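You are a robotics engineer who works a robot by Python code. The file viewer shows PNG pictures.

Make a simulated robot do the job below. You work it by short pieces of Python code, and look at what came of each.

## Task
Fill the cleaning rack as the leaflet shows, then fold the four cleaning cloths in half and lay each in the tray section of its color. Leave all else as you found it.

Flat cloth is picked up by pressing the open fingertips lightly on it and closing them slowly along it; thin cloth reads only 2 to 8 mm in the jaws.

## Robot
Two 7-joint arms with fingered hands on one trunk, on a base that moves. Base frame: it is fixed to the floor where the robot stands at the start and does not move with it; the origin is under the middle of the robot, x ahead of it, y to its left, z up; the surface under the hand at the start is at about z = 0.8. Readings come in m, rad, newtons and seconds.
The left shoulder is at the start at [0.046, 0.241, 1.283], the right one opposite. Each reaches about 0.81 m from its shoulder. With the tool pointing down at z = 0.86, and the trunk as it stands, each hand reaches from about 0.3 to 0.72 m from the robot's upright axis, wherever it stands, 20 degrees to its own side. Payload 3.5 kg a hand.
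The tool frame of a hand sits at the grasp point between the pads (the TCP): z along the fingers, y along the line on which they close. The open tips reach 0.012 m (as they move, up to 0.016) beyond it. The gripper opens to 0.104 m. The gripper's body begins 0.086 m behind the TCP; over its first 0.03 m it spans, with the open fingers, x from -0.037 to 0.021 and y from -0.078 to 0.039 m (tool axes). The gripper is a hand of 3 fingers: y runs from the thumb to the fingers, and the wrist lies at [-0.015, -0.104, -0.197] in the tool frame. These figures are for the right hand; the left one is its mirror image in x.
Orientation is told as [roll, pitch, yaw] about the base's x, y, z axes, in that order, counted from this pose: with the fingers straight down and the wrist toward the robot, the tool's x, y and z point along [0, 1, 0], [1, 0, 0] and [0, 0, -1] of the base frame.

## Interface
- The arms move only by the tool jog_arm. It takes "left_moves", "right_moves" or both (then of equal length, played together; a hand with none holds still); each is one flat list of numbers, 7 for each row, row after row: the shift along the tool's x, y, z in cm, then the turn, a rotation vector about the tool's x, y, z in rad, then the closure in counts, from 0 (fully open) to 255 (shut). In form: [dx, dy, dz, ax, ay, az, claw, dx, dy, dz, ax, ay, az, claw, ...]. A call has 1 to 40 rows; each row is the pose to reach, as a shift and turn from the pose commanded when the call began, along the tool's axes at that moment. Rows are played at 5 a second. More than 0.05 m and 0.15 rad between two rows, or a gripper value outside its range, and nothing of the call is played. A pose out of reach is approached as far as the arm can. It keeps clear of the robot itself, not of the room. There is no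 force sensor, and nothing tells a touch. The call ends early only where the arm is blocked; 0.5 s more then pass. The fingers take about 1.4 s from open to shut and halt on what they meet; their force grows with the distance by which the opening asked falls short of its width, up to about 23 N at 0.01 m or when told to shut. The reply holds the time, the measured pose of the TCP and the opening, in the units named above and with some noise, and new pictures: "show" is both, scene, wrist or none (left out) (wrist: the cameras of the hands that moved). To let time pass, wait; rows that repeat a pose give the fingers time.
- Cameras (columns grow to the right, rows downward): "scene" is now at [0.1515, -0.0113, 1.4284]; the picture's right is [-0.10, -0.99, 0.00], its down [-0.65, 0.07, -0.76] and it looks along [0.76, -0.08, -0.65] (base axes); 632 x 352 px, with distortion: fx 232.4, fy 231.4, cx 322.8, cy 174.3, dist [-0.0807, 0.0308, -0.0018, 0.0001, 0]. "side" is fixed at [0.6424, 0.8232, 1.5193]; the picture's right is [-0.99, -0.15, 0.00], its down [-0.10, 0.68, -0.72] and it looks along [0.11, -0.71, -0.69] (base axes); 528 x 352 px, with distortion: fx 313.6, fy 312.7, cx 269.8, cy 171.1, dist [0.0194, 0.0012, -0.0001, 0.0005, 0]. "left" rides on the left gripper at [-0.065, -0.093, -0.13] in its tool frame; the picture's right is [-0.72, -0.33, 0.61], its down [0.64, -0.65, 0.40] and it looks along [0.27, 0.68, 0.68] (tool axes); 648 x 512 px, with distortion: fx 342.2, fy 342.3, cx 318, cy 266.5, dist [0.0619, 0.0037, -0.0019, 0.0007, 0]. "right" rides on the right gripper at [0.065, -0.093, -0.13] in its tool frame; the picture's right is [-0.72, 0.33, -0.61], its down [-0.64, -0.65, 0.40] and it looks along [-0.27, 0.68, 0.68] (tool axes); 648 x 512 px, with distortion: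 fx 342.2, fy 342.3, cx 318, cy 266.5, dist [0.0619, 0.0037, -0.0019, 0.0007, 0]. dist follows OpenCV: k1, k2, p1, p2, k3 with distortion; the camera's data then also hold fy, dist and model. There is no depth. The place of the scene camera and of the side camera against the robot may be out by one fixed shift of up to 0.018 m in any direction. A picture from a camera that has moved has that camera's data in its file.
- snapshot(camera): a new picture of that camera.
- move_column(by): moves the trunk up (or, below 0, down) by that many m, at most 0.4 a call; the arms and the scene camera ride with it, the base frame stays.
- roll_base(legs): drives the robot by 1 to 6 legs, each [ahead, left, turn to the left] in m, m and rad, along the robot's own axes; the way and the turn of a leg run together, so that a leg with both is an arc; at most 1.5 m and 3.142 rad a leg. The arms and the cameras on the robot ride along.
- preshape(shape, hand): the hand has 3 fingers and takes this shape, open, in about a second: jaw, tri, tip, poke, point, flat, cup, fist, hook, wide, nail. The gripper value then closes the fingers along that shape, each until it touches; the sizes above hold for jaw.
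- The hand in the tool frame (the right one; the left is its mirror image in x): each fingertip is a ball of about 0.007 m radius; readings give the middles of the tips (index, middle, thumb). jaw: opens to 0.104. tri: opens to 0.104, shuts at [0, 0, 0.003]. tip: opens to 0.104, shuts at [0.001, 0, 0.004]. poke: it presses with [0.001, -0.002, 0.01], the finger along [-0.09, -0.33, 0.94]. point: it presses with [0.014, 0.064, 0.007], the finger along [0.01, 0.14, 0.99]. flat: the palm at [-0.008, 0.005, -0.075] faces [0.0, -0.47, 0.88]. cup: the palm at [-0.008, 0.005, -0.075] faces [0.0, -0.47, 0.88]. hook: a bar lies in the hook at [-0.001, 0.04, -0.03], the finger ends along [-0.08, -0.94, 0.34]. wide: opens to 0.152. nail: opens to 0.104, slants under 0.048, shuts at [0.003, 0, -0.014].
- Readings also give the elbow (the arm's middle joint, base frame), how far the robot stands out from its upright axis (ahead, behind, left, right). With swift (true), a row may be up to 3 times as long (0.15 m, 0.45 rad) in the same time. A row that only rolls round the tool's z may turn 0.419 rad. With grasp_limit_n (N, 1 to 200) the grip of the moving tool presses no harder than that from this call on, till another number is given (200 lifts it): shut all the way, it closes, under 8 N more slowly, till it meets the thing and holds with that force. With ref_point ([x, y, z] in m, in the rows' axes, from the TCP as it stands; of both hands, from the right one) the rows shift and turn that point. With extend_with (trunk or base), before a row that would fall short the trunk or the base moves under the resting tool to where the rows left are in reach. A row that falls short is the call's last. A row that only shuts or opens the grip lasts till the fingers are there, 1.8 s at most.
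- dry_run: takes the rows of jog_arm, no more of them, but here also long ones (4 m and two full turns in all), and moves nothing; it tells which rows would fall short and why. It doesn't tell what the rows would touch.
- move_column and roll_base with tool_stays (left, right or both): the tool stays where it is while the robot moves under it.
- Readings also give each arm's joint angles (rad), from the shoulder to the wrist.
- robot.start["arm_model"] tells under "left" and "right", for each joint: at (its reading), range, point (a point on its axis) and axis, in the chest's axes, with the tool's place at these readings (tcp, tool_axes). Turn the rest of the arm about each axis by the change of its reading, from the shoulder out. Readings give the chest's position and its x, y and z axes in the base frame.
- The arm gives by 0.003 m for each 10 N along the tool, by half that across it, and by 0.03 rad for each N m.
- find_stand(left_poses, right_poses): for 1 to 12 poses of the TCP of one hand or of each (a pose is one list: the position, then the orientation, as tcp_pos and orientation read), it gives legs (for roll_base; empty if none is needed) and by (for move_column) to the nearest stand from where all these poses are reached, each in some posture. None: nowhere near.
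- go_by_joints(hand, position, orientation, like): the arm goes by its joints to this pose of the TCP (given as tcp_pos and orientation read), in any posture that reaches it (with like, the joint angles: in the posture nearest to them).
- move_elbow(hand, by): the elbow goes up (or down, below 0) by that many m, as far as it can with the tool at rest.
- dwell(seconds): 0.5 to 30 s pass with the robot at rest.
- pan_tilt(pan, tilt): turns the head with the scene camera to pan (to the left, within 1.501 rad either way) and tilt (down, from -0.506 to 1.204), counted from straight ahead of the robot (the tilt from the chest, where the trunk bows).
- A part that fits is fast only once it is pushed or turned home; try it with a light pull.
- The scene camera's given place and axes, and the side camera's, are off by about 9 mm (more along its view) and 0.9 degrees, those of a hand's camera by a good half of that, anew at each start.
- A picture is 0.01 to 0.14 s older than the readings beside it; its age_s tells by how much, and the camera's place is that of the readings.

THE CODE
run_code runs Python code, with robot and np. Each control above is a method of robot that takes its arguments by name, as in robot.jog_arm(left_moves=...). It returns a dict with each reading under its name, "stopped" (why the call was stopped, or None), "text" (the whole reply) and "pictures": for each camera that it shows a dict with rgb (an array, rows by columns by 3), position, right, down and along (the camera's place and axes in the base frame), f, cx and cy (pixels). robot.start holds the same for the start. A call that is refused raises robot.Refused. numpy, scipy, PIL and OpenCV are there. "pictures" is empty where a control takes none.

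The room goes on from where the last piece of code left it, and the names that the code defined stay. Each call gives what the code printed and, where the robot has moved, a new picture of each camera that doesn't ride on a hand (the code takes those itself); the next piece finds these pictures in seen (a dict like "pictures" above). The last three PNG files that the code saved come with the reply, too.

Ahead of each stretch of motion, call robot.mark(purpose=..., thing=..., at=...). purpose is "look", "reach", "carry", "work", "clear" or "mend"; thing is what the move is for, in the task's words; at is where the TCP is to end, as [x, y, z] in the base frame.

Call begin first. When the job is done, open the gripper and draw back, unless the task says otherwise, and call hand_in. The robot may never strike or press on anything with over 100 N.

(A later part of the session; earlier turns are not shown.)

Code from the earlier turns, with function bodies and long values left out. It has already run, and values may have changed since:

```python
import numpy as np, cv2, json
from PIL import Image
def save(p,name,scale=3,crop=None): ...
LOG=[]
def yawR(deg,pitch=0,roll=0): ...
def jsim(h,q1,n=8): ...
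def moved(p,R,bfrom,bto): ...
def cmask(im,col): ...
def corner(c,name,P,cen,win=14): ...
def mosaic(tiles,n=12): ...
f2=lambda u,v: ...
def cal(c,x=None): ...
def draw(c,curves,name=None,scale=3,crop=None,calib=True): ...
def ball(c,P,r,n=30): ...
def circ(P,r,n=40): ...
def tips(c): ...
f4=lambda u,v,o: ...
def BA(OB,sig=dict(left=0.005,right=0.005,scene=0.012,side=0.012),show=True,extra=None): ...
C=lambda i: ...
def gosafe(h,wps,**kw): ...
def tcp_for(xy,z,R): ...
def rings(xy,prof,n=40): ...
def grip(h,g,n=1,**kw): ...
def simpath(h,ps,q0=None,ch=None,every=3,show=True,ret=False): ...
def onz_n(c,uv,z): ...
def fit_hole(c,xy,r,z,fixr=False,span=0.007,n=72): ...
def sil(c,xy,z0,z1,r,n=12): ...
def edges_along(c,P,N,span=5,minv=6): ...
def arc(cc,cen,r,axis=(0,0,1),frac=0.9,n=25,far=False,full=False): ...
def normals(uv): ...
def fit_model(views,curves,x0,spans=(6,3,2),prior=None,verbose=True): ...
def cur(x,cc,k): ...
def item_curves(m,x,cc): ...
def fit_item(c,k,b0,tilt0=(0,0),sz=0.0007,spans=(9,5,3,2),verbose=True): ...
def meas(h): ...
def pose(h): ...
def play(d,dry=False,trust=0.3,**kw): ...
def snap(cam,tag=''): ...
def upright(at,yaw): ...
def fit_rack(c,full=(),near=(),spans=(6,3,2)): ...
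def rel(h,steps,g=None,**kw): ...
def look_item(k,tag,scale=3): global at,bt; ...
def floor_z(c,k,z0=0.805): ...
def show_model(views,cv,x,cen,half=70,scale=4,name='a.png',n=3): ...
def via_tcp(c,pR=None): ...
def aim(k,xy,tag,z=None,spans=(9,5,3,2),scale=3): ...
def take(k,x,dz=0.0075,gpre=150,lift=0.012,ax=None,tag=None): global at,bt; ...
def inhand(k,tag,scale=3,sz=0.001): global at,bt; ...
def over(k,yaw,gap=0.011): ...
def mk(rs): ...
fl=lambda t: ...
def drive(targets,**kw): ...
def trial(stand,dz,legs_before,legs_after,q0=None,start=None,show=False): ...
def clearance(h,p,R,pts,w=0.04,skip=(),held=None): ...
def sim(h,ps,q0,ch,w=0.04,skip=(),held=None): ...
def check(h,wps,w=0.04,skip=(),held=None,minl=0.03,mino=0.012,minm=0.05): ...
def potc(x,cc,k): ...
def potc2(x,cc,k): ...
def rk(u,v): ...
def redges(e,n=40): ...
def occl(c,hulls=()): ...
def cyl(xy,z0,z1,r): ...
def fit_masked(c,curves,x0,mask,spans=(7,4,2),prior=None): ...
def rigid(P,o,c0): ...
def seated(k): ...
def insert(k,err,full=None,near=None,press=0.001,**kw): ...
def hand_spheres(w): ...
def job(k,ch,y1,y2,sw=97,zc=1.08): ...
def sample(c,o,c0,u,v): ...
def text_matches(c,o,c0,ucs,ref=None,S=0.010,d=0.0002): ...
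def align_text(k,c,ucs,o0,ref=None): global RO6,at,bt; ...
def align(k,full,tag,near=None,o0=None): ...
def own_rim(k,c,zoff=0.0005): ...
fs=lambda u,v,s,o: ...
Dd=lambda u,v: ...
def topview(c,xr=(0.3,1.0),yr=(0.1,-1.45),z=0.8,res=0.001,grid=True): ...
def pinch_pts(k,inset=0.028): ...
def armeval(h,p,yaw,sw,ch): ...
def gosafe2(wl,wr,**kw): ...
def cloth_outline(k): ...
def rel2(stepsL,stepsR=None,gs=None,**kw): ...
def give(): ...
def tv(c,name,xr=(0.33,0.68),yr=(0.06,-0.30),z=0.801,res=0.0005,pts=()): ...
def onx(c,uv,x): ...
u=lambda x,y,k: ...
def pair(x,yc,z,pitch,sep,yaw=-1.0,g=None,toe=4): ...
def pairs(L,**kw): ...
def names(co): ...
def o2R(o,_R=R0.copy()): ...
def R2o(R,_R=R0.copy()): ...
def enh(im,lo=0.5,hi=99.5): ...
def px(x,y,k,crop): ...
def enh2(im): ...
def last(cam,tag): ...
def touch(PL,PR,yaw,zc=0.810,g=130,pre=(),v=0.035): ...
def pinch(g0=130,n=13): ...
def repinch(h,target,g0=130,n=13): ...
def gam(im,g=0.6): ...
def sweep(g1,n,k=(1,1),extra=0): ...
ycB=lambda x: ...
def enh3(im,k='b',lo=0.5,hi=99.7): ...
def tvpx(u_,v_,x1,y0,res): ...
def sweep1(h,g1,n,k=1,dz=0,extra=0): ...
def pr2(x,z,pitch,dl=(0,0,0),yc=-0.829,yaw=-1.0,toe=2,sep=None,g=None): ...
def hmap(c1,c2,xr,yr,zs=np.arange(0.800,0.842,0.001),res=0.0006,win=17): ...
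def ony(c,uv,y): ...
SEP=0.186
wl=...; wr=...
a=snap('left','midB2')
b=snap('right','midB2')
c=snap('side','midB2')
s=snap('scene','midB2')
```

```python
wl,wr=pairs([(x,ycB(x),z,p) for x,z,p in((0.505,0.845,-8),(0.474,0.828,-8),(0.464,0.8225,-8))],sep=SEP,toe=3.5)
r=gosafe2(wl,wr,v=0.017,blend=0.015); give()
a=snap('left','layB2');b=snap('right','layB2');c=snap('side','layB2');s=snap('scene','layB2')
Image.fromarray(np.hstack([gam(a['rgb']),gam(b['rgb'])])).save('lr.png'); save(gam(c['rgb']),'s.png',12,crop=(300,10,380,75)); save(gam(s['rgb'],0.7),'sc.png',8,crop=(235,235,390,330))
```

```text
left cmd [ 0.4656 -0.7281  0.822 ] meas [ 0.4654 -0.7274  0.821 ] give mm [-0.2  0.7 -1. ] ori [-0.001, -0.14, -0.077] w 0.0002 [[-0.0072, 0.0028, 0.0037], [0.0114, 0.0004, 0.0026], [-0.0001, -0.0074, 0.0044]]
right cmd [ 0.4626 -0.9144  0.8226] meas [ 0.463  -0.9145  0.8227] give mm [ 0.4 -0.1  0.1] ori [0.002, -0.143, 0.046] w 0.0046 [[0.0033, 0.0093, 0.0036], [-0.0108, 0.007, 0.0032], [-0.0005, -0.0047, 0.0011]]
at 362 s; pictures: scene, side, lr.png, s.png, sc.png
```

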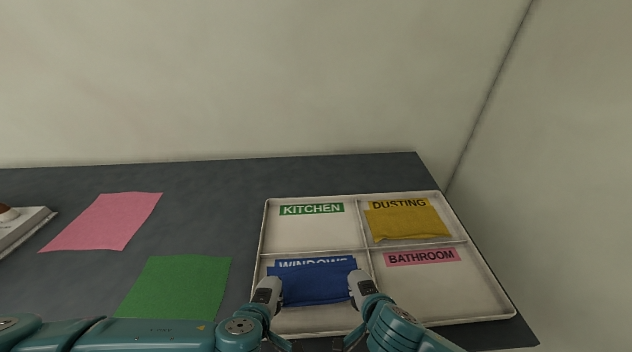

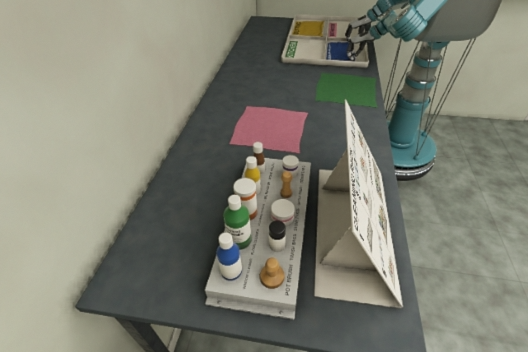

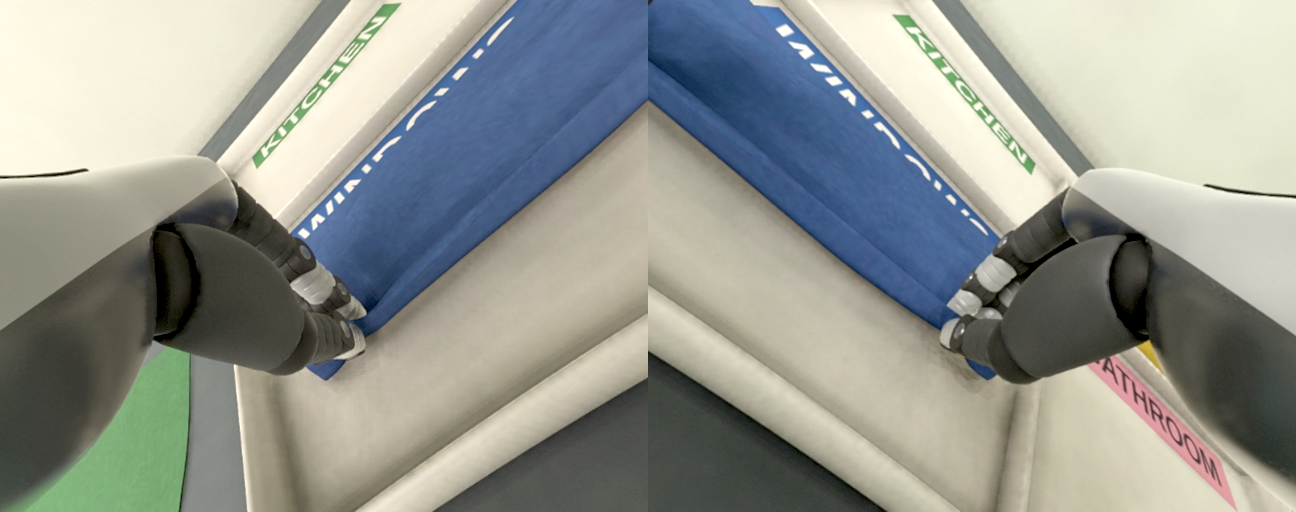

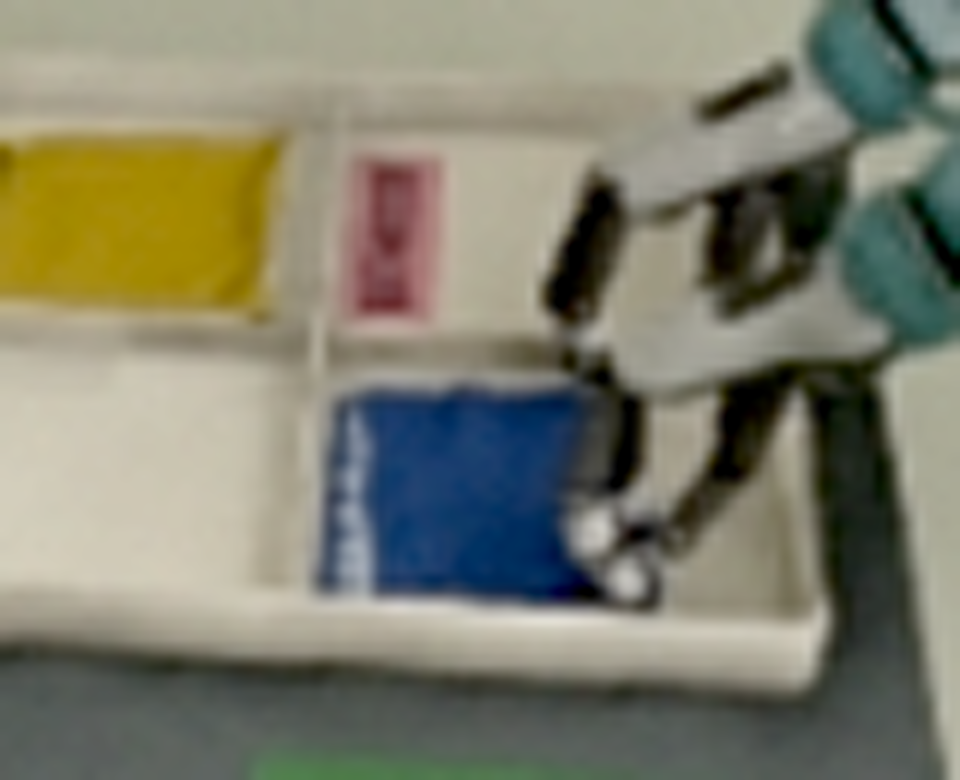

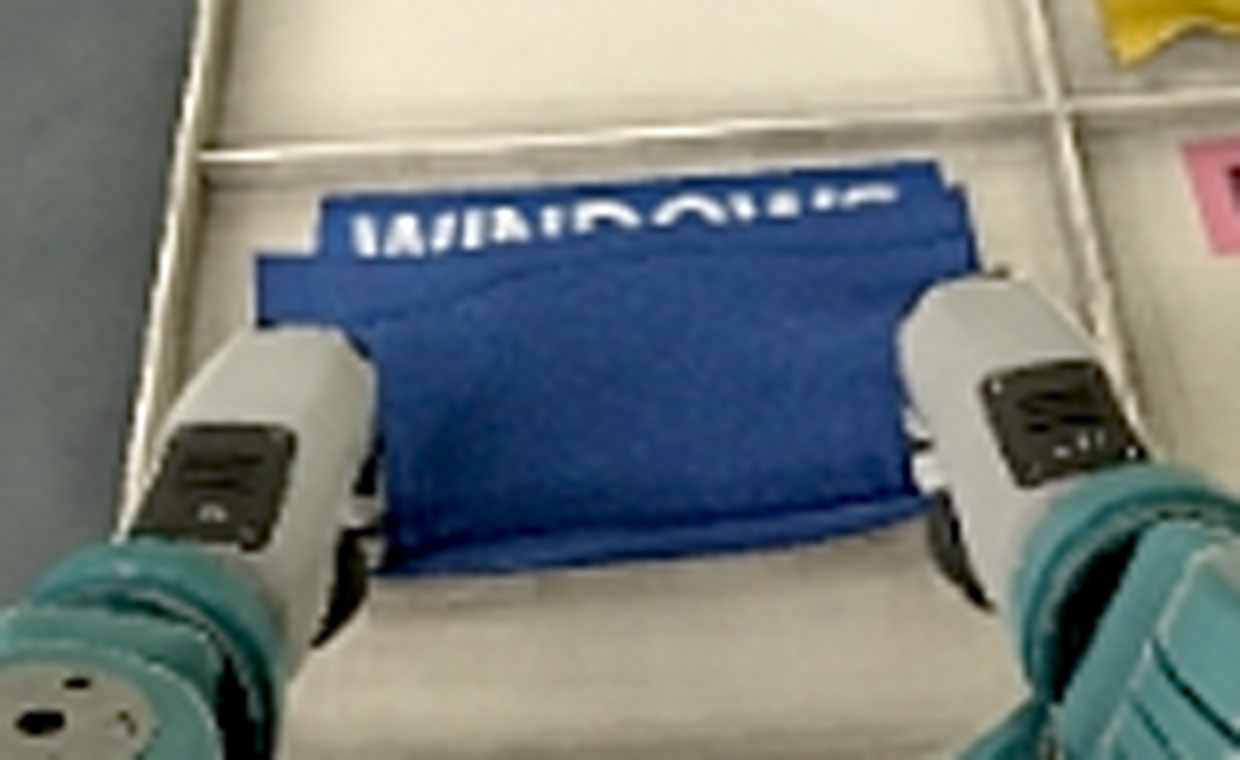

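```python
Image.fromarray(np.vstack([enh3(topview(x,(0.44,0.60),(-0.66,-0.98),0.807,0.00022,grid=False)) for x in (a,b)])).save('t2.png')
Image.fromarray(enh3(topview(s,(0.44,0.60),(-0.66,-0.98),0.807,0.0003,grid=False))).save('t1.png')
```

```text
at 362 s; pictures: t2.png, t1.png
```

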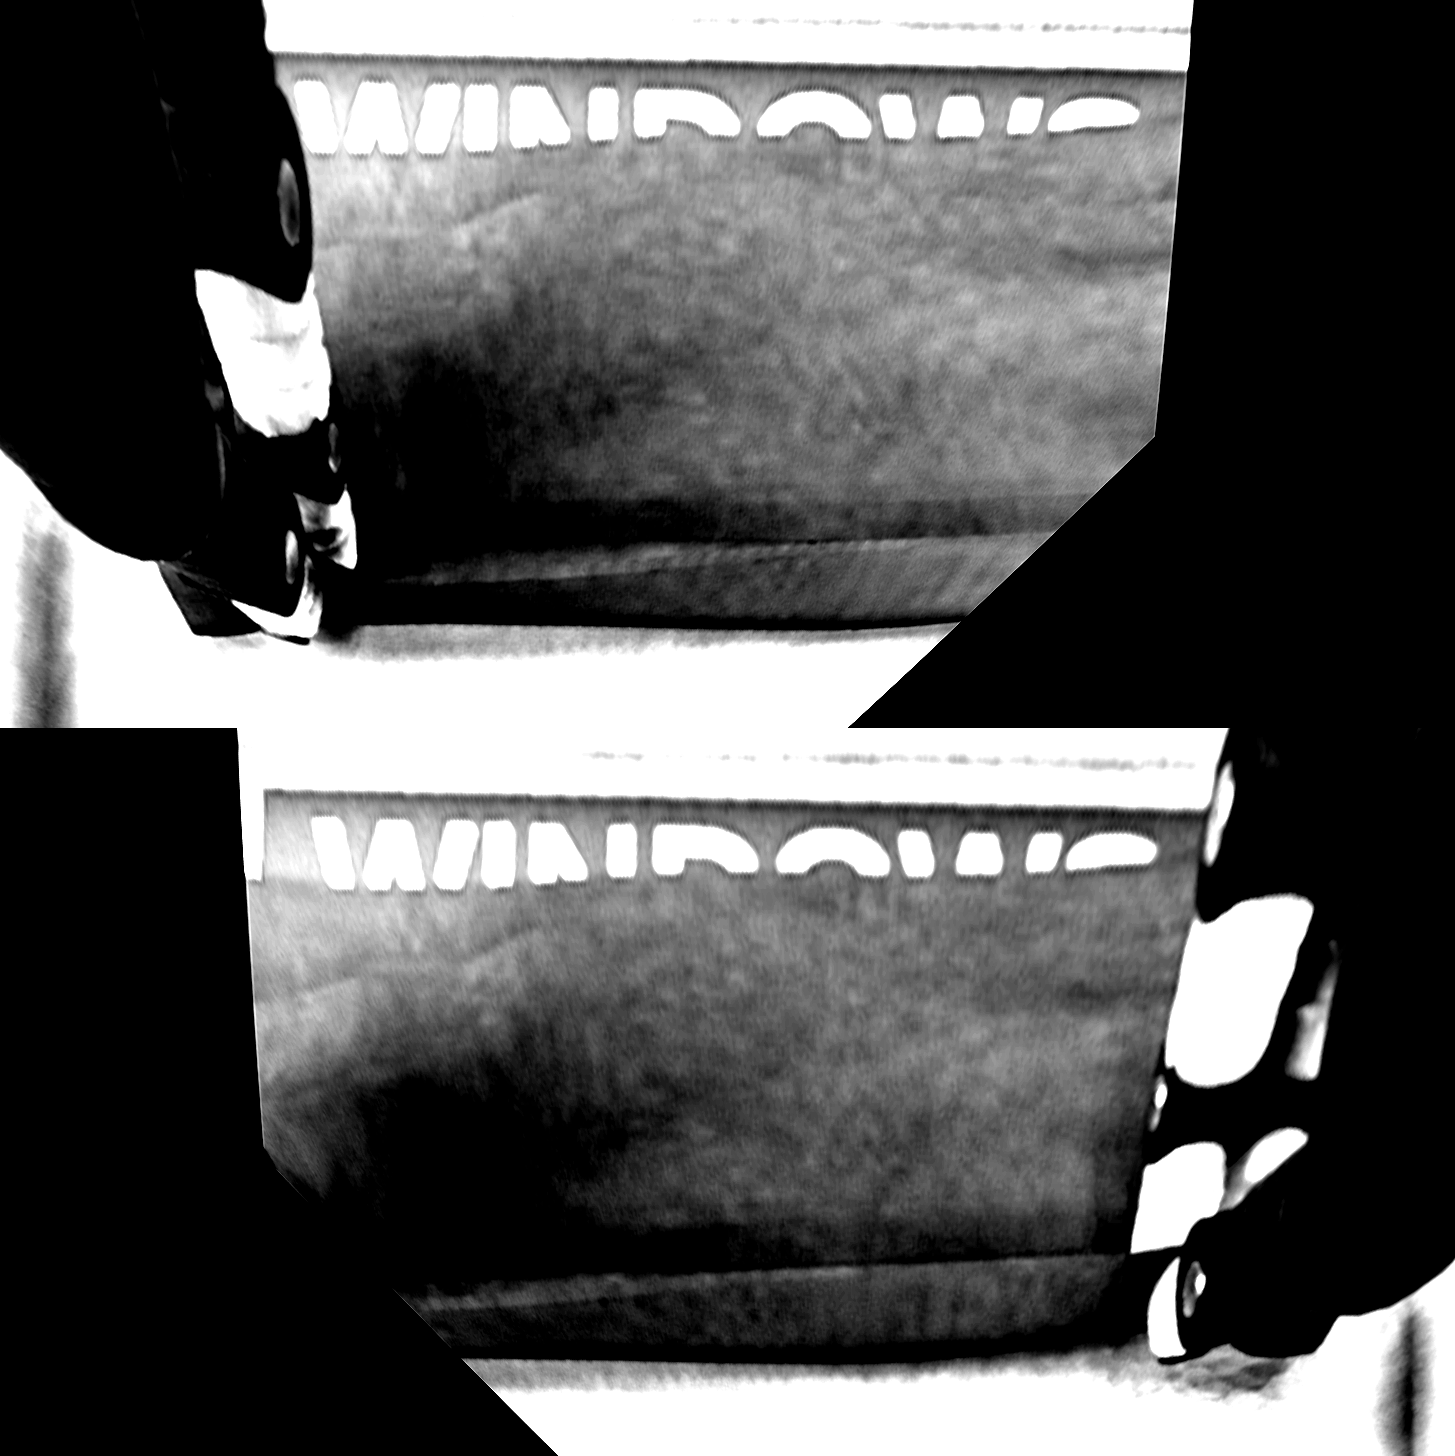

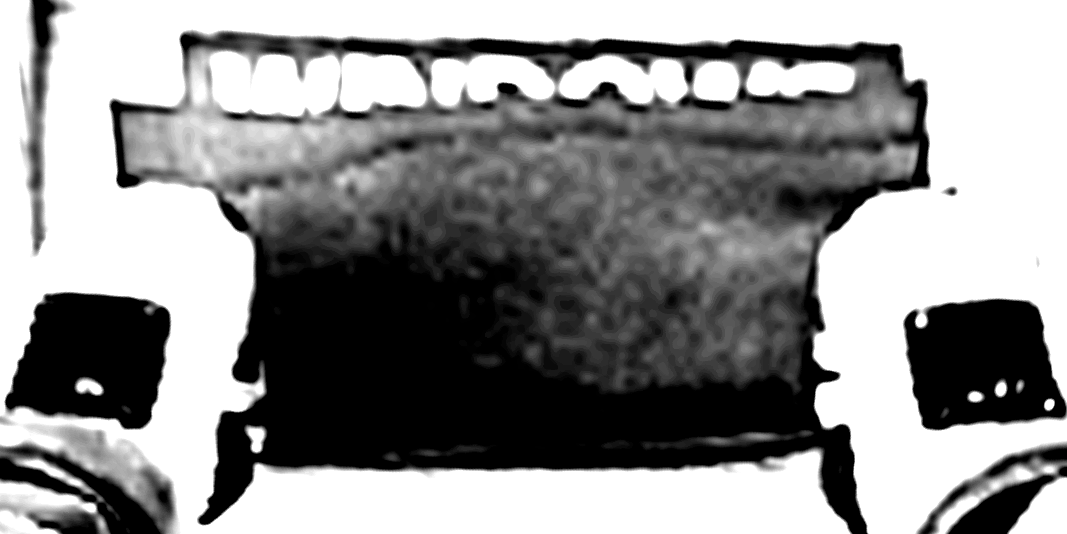

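```python
robot.mark(purpose='clear',thing='blue cloth',at=[0.49,-0.822,0.935])
steps=[[0,0,0],[0.001,0,0],[0.003,0,0],[0.004,0,0.001],[0.005,0,0.006],[0.005,0,0.017],[0.006,0,0.037],[0.009,0,0.063],[0.015,0,0.089],[0.022,0,0.107],[0.026,0,0.114]]
gs=[238,220,204,198,198,195,180,160,140,120,120]
r=rel2(steps,gs=gs); print(r['stopped']); give()
a=snap('left','relB4');b=snap('right','relB4');c=snap('side','relB4');s=snap('scene','relB4')
Image.fromarray(np.hstack([gam(a['rgb']),gam(b['rgb'])])).save('lr.png')
Image.fromarray(np.vstack([enh3(topview(x,(0.43,0.60),(-0.66,-0.98),0.807,0.00025,grid=False)) for x in (a,b)])).save('t2.png')
save(gam(c['rgb']),'s.png',12,crop=(300,10,380,75))
```

```text
None
left cmd [ 0.4916 -0.7281  0.936 ] meas [ 0.4917 -0.7283  0.9369] give mm [ 0.1 -0.2  0.9] ori [-0.001, -0.14, -0.077] w 0.0528 [[-0.0054, 0.0341, 0.004], [0.0109, 0.0347, 0.0039], [0.0012, -0.0352, 0.0032]]
right cmd [ 0.4886 -0.9144  0.9366] meas [ 0.4888 -0.9146  0.9382] give mm [ 0.2 -0.2  1.6] ori [0.004, -0.141, 0.046] w 0.0545 [[0.0059, 0.0342, 0.0034], [-0.0107, 0.0346, 0.0043], [-0.0004, -0.0351, 0.0027]]
at 366 s; pictures: scene, side, lr.png, t2.png, s.png
```

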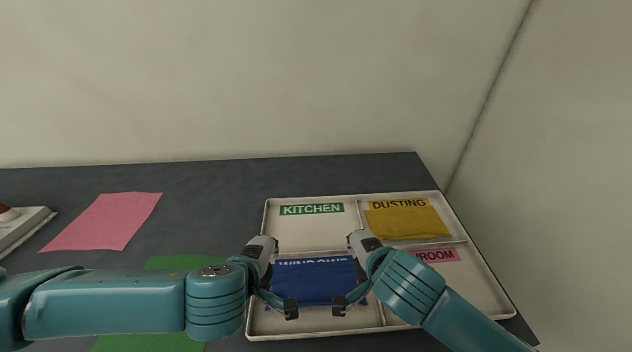

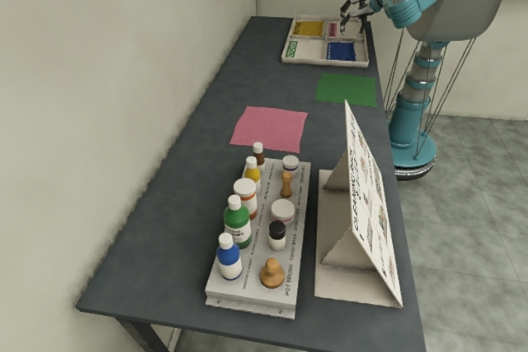

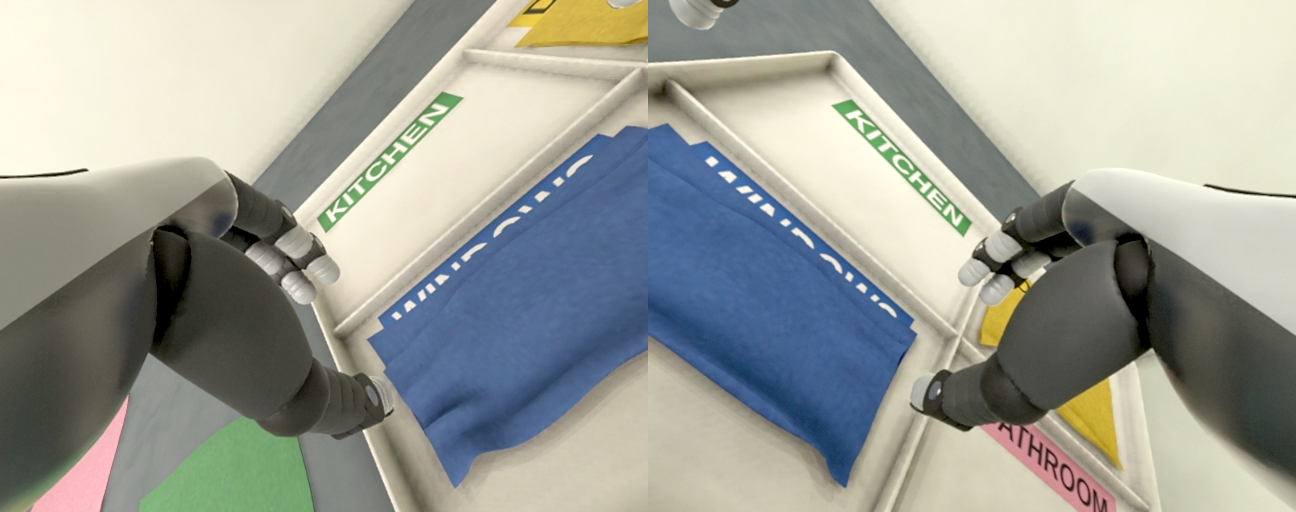

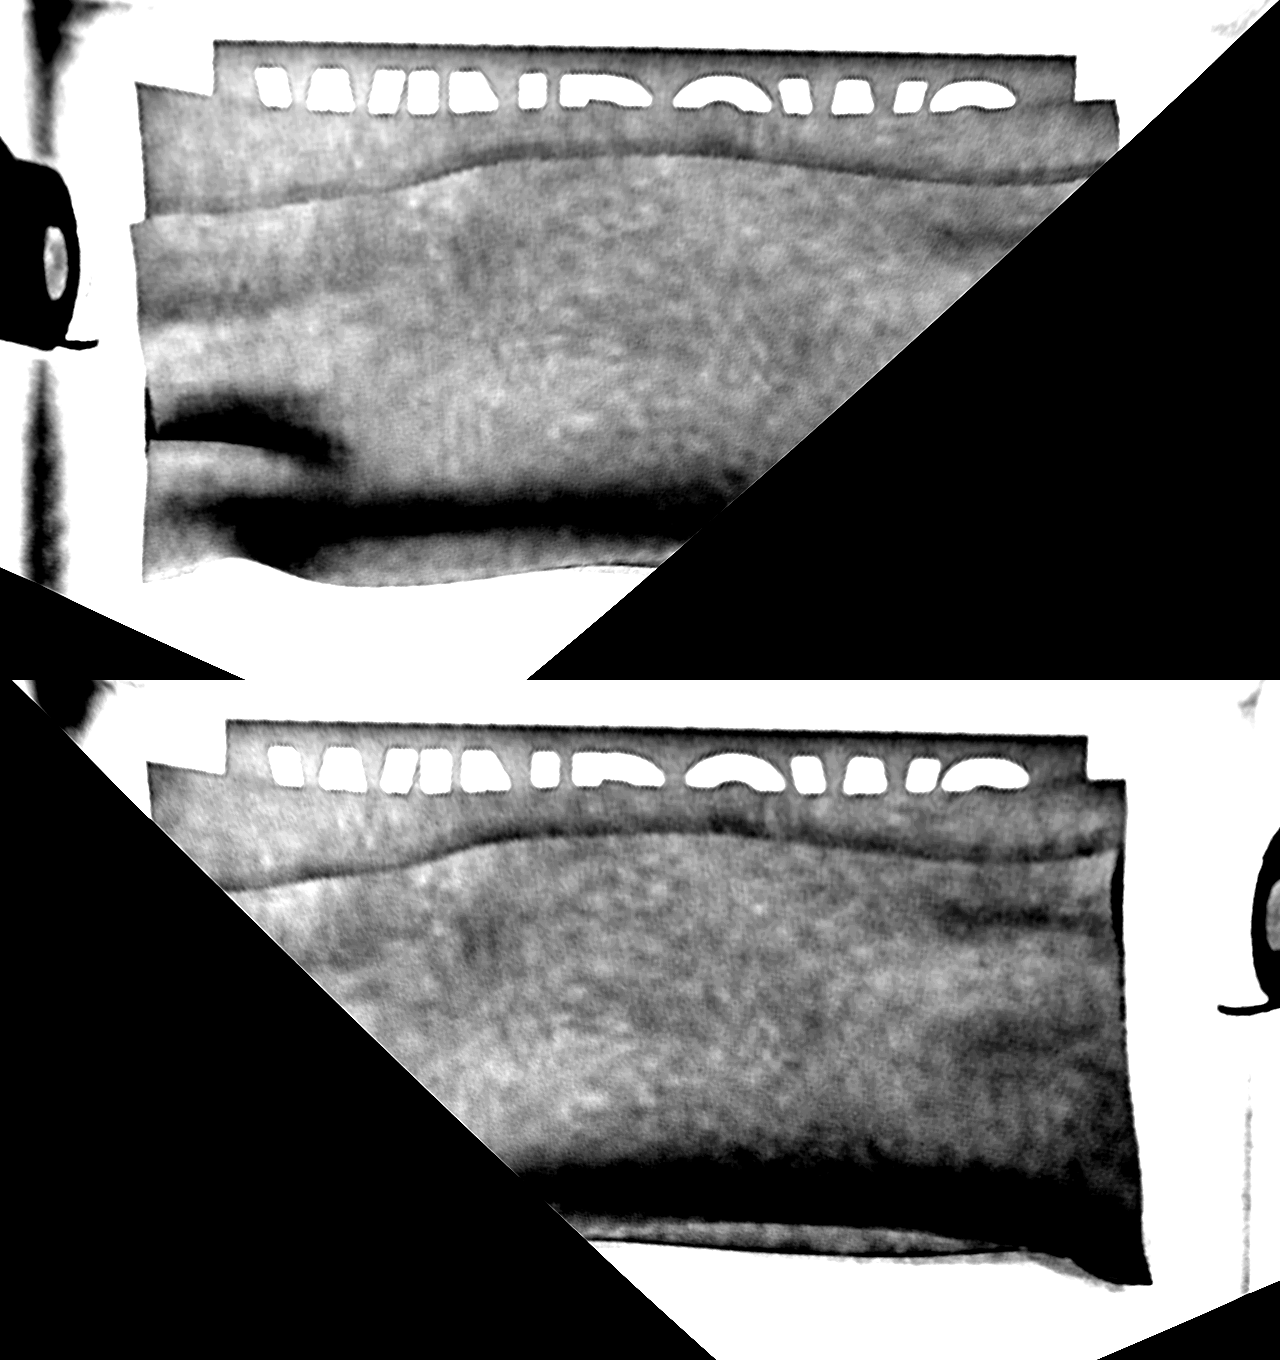

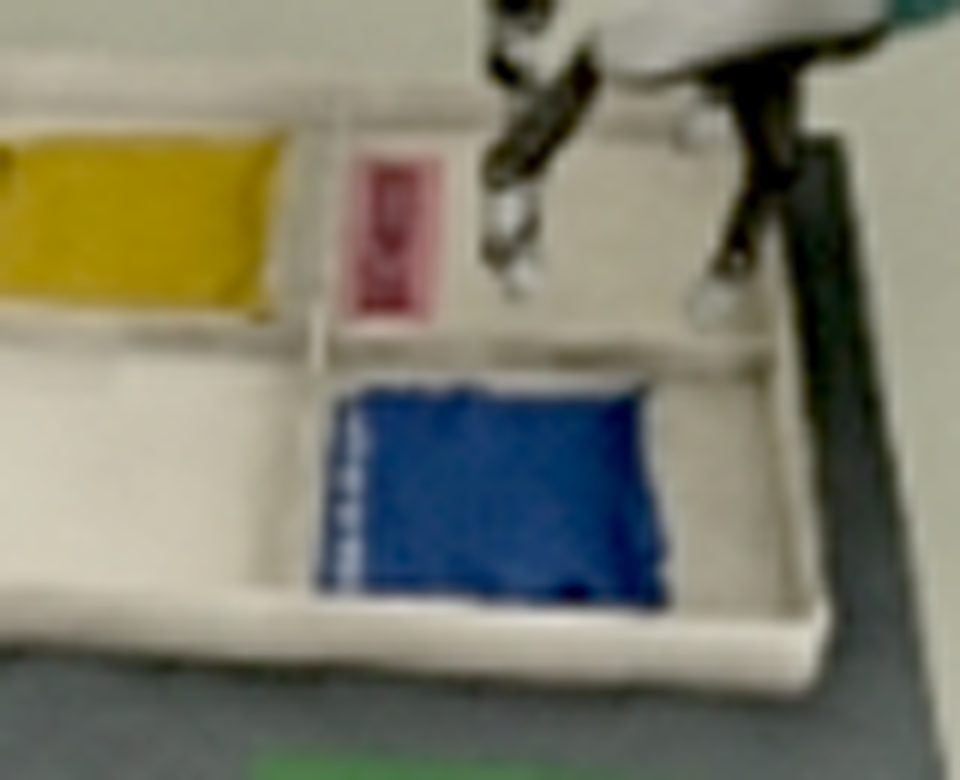

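```python
robot.mark(purpose='work',thing='blue cloth',at=[0.50,-0.714,0.816])
Rl=yawR(0,0); T_=np.array([0.489,-0.714,0.816])
r=gosafe('left',[(T_+[0,0,0.05],Rl,175),(T_+[0,0,0.011],Rl,175)],v=0.03,blend=0.02)
r=play({'left':[(T_+[0,0,z],Rl,175) for z in(0.005,0.001,0)]},trust=0); give(); a0=snap('left','smB0')
r=sweep1('left',120,6,k=-1); give(); a1=snap('left','smB1')
print(np.round(tips(a0),4),np.round(tips(a1),4))
Image.fromarray(np.hstack([gam(a0['rgb']),gam(a1['rgb'])])).save('lr.png')
Image.fromarray(np.hstack([enh3(topview(x,(0.43,0.60),(-0.66,-0.86),0.807,0.00025,grid=False)) for x in (a0,a1)])).save('t2.png')
```

```text
left cmd [ 0.489 -0.714  0.816] meas [ 0.488  -0.7135  0.8172] give mm [-1.   0.5  1.2] ori [0.003, -0.003, -0.003] w 0.0337 [[-0.0066, 0.0231, 0.0037], [0.0114, 0.0228, 0.0039], [0.0001, -0.0242, 0.003]]
right cmd [ 0.4886 -0.9144  0.9366] meas [ 0.4888 -0.9146  0.9383] give mm [ 0.2 -0.2  1.7] ori [0.002, -0.143, 0.046] w 0.0545 [[0.0059, 0.0342, 0.0034], [-0.0107, 0.0346, 0.0043], [0.0003, -0.035, 0.0027]]
left cmd [ 0.5004 -0.714   0.816 ] meas [ 0.5016 -0.715   0.8172] give mm [ 1.2 -1.   1.2] ori [0.003, -0.006, -0.002] w 0.0582 [[-0.0069, 0.035, 0.0044], [0.0113, 0.0378, 0.0031], [-0.0004, -0.0367, 0.0033]]
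right cmd [ 0.4886 -0.9144  0.9366] meas [ 0.4887 -0.9146  0.9383] give mm [ 0.1 -0.2  1.7] ori [0.002, -0.143, 0.046] w 0.0545 [[0.0059, 0.0342, 0.0034], [-0.0107, 0.0346, 0.0043], [0.0003, -0.035, 0.0027]]
[[ 0.5111 -0.7202  0.8135]
 [ 0.5108 -0.7022  0.8134]
 [ 0.4638 -0.7133  0.8141]] [[ 0.5366 -0.722   0.813 ]
 [ 0.5394 -0.7038  0.8144]
 [ 0.4649 -0.7153  0.8137]]
at 370 s; pictures: scene, side, lr.png, t2.png
```

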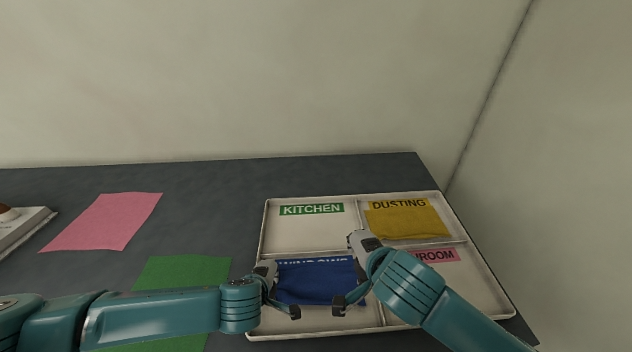

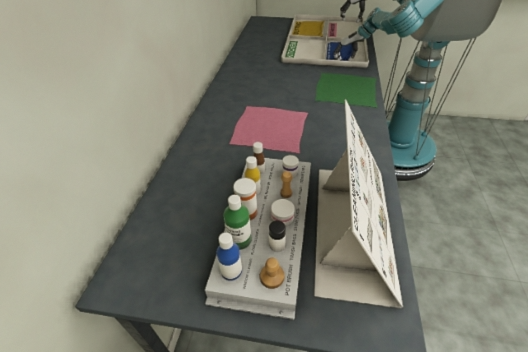

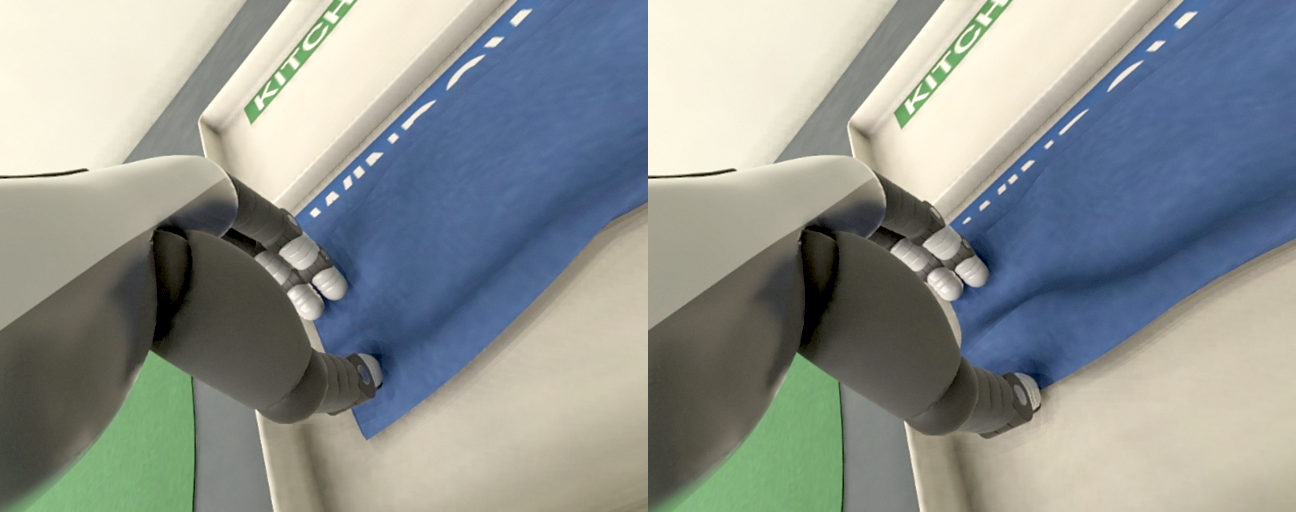

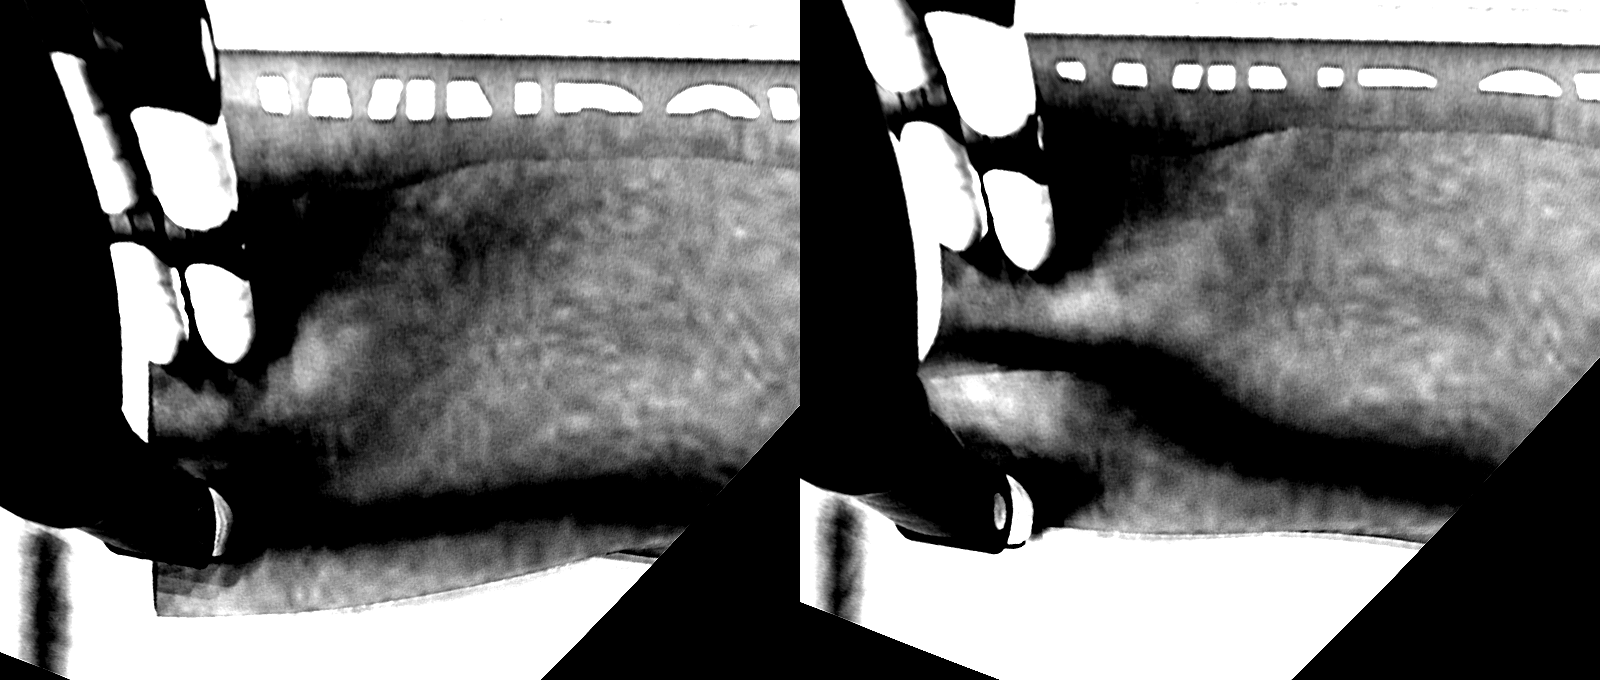

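```python
robot.mark(purpose='mend',thing='blue cloth',at=[0.562,-0.712,0.8195])
p,R=pose('left')
rows=[(p+[-0.025*(i+1)/4,0,0],R,120) for i in range(4)]
rows+=[(p+[-0.025,0,0.009],R,120),(p+[-0.027,0.001,0.023],R,148),(p+[-0.031,0.002,0.03],R,180),(p+[-0.036,0.002,0.031],R,212),(p+[-0.039,0.002,0.028],R,238)]
r=play({'left':rows},trust=0); give(); a1=snap('left','smB2'); s=snap('scene','smB2')
Image.fromarray(np.hstack([gam(a1['rgb']),gam(snap('right','smB2')['rgb'])])).save('lr.png')
Image.fromarray(np.hstack([enh3(topview(x,(0.43,0.60),(-0.66,-0.86),0.807,0.00025,grid=False)) for x in (a1,LOG[-1])])).save('t2.png')
```

```text
left cmd [ 0.4614 -0.712   0.844 ] meas [ 0.4614 -0.7114  0.8447] give mm [0.  0.6 0.7] ori [0.003, -0.004, -0.003] w 0.01 [[-0.0063, 0.0109, 0.0042], [0.0113, 0.011, 0.0029], [-0.0002, -0.0129, 0.0033]]
right cmd [ 0.4886 -0.9144  0.9366] meas [ 0.4888 -0.9146  0.9382] give mm [ 0.2 -0.2  1.6] ori [0.002, -0.143, 0.046] w 0.0545 [[0.0059, 0.0342, 0.0034], [-0.0107, 0.0346, 0.0043], [0.0003, -0.035, 0.0027]]
at 373 s; pictures: scene, side, lr.png, t2.png
```

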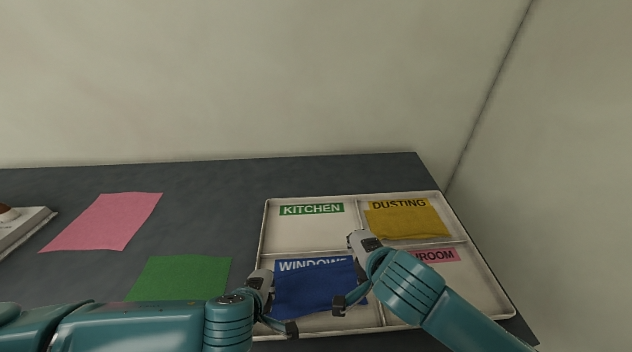

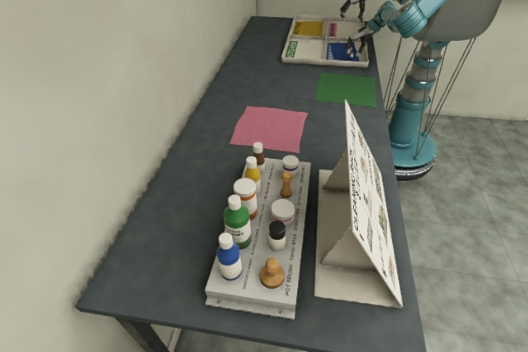

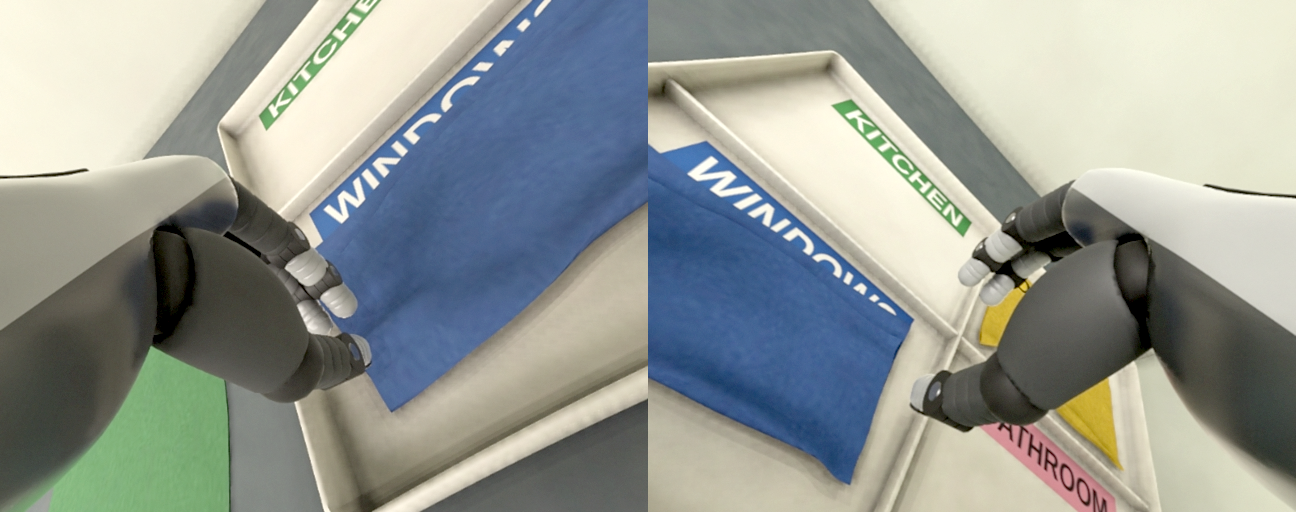

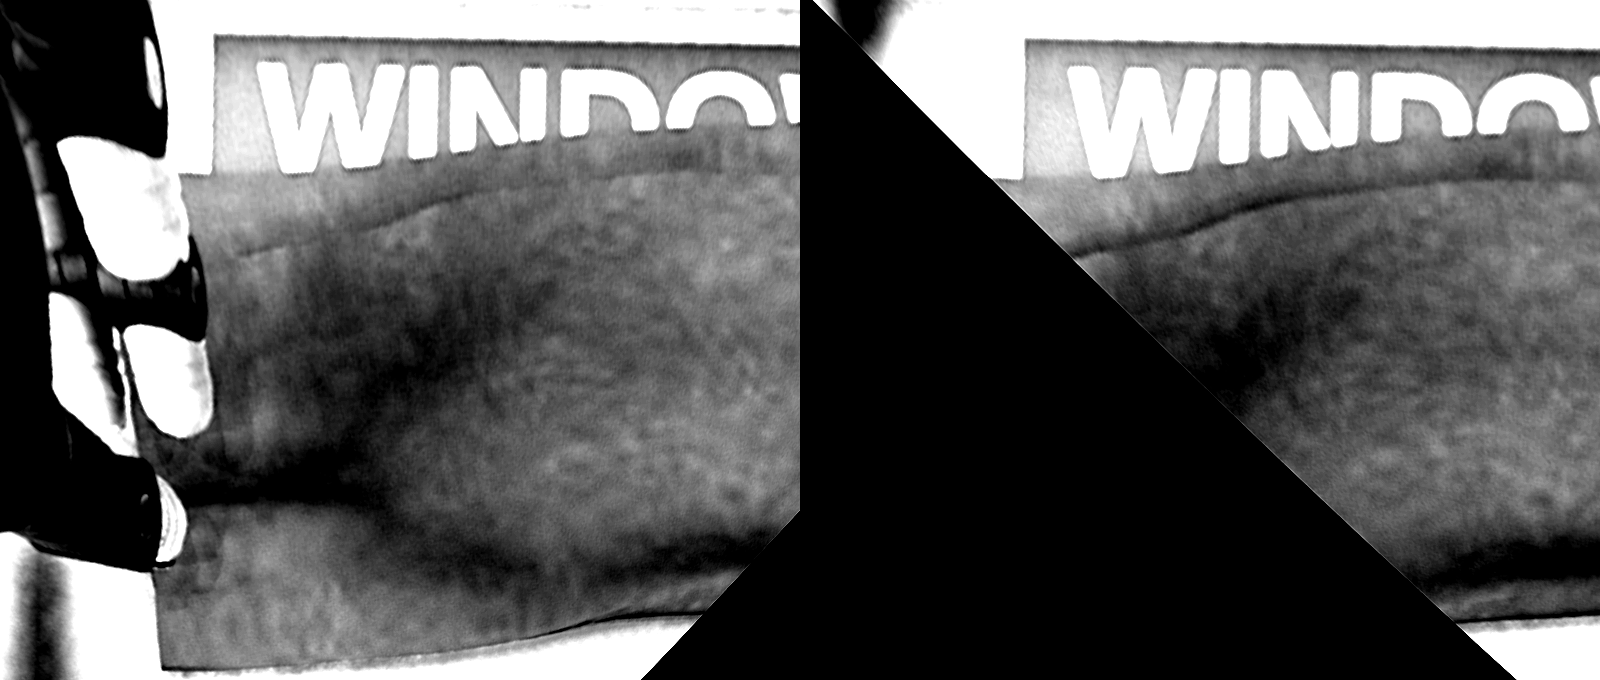

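```python
robot.mark(purpose='work',thing='blue cloth',at=[0.535,-0.712,0.8192])
p,R=pose('left'); y_=-0.712
rows=[(np.array([x_,y_,z_]),R,240) for x_,z_ in((0.455,0.833),(0.452,0.823),(0.455,0.8192),(0.466,0.8192),(0.478,0.8192),(0.49,0.8192),(0.502,0.8192),(0.514,0.8192),(0.526,0.8192),(0.536,0.821))]
r=play({'left':rows},trust=0); give()
robot.mark(purpose='clear',thing='blue cloth',at=[0.49,-0.822,0.935])
l2,r2=pair(0.505,-0.815,0.93,-3,0.182,yaw=-4.2,g=120)
r=gosafe2([(pose('left')[0]+[0,0,0.04],None,200),l2],[r2],v=0.035,blend=0.02); give()
a=snap('left','relB5');b=snap('right','relB5');c=snap('side','relB5');s=snap('scene','relB5')
Image.fromarray(np.hstack([gam(a['rgb']),gam(b['rgb'])])).save('lr.png')
Image.fromarray(np.vstack([enh3(topview(x,(0.42,0.60),(-0.66,-0.98),0.807,0.00025,grid=False)) for x in (a,b)])).save('t2.png')
```

```text
left cmd [ 0.536 -0.712  0.821] meas [ 0.536  -0.7125  0.8216] give mm [ 0.  -0.5  0.6] ori [0.004, -0.002, -0.002] w 0.0056 [[-0.0059, 0.0095, 0.0042], [0.0109, 0.0096, 0.0041], [-0.0002, -0.0109, 0.0028]]
right cmd [ 0.4886 -0.9144  0.9366] meas [ 0.489  -0.9146  0.9382] give mm [ 0.4 -0.2  1.6] ori [0.002, -0.143, 0.046] w 0.0545 [[0.0059, 0.0342, 0.0034], [-0.0107, 0.0346, 0.0043], [0.0003, -0.035, 0.0027]]
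left cmd [ 0.5113 -0.7247  0.9304] meas [ 0.5106 -0.7259  0.9314] give mm [-0.7 -1.2  1. ] ori [-0.002, -0.049, -0.142] w 0.0498 [[-0.0056, 0.0343, 0.0048], [0.0113, 0.0343, 0.0037], [-0.0004, -0.0354, 0.0031]]
right cmd [ 0.4983 -0.9062  0.9299] meas [ 0.4981 -0.9074  0.9296] give mm [-0.2 -1.2 -0.3] ori [0.0, -0.055, -0.005] w 0.0545 [[0.0059, 0.0342, 0.0034], [-0.0107, 0.0346, 0.0043], [0.0003, -0.035, 0.0027]]
at 377 s; pictures: scene, side, lr.png, t2.png
```

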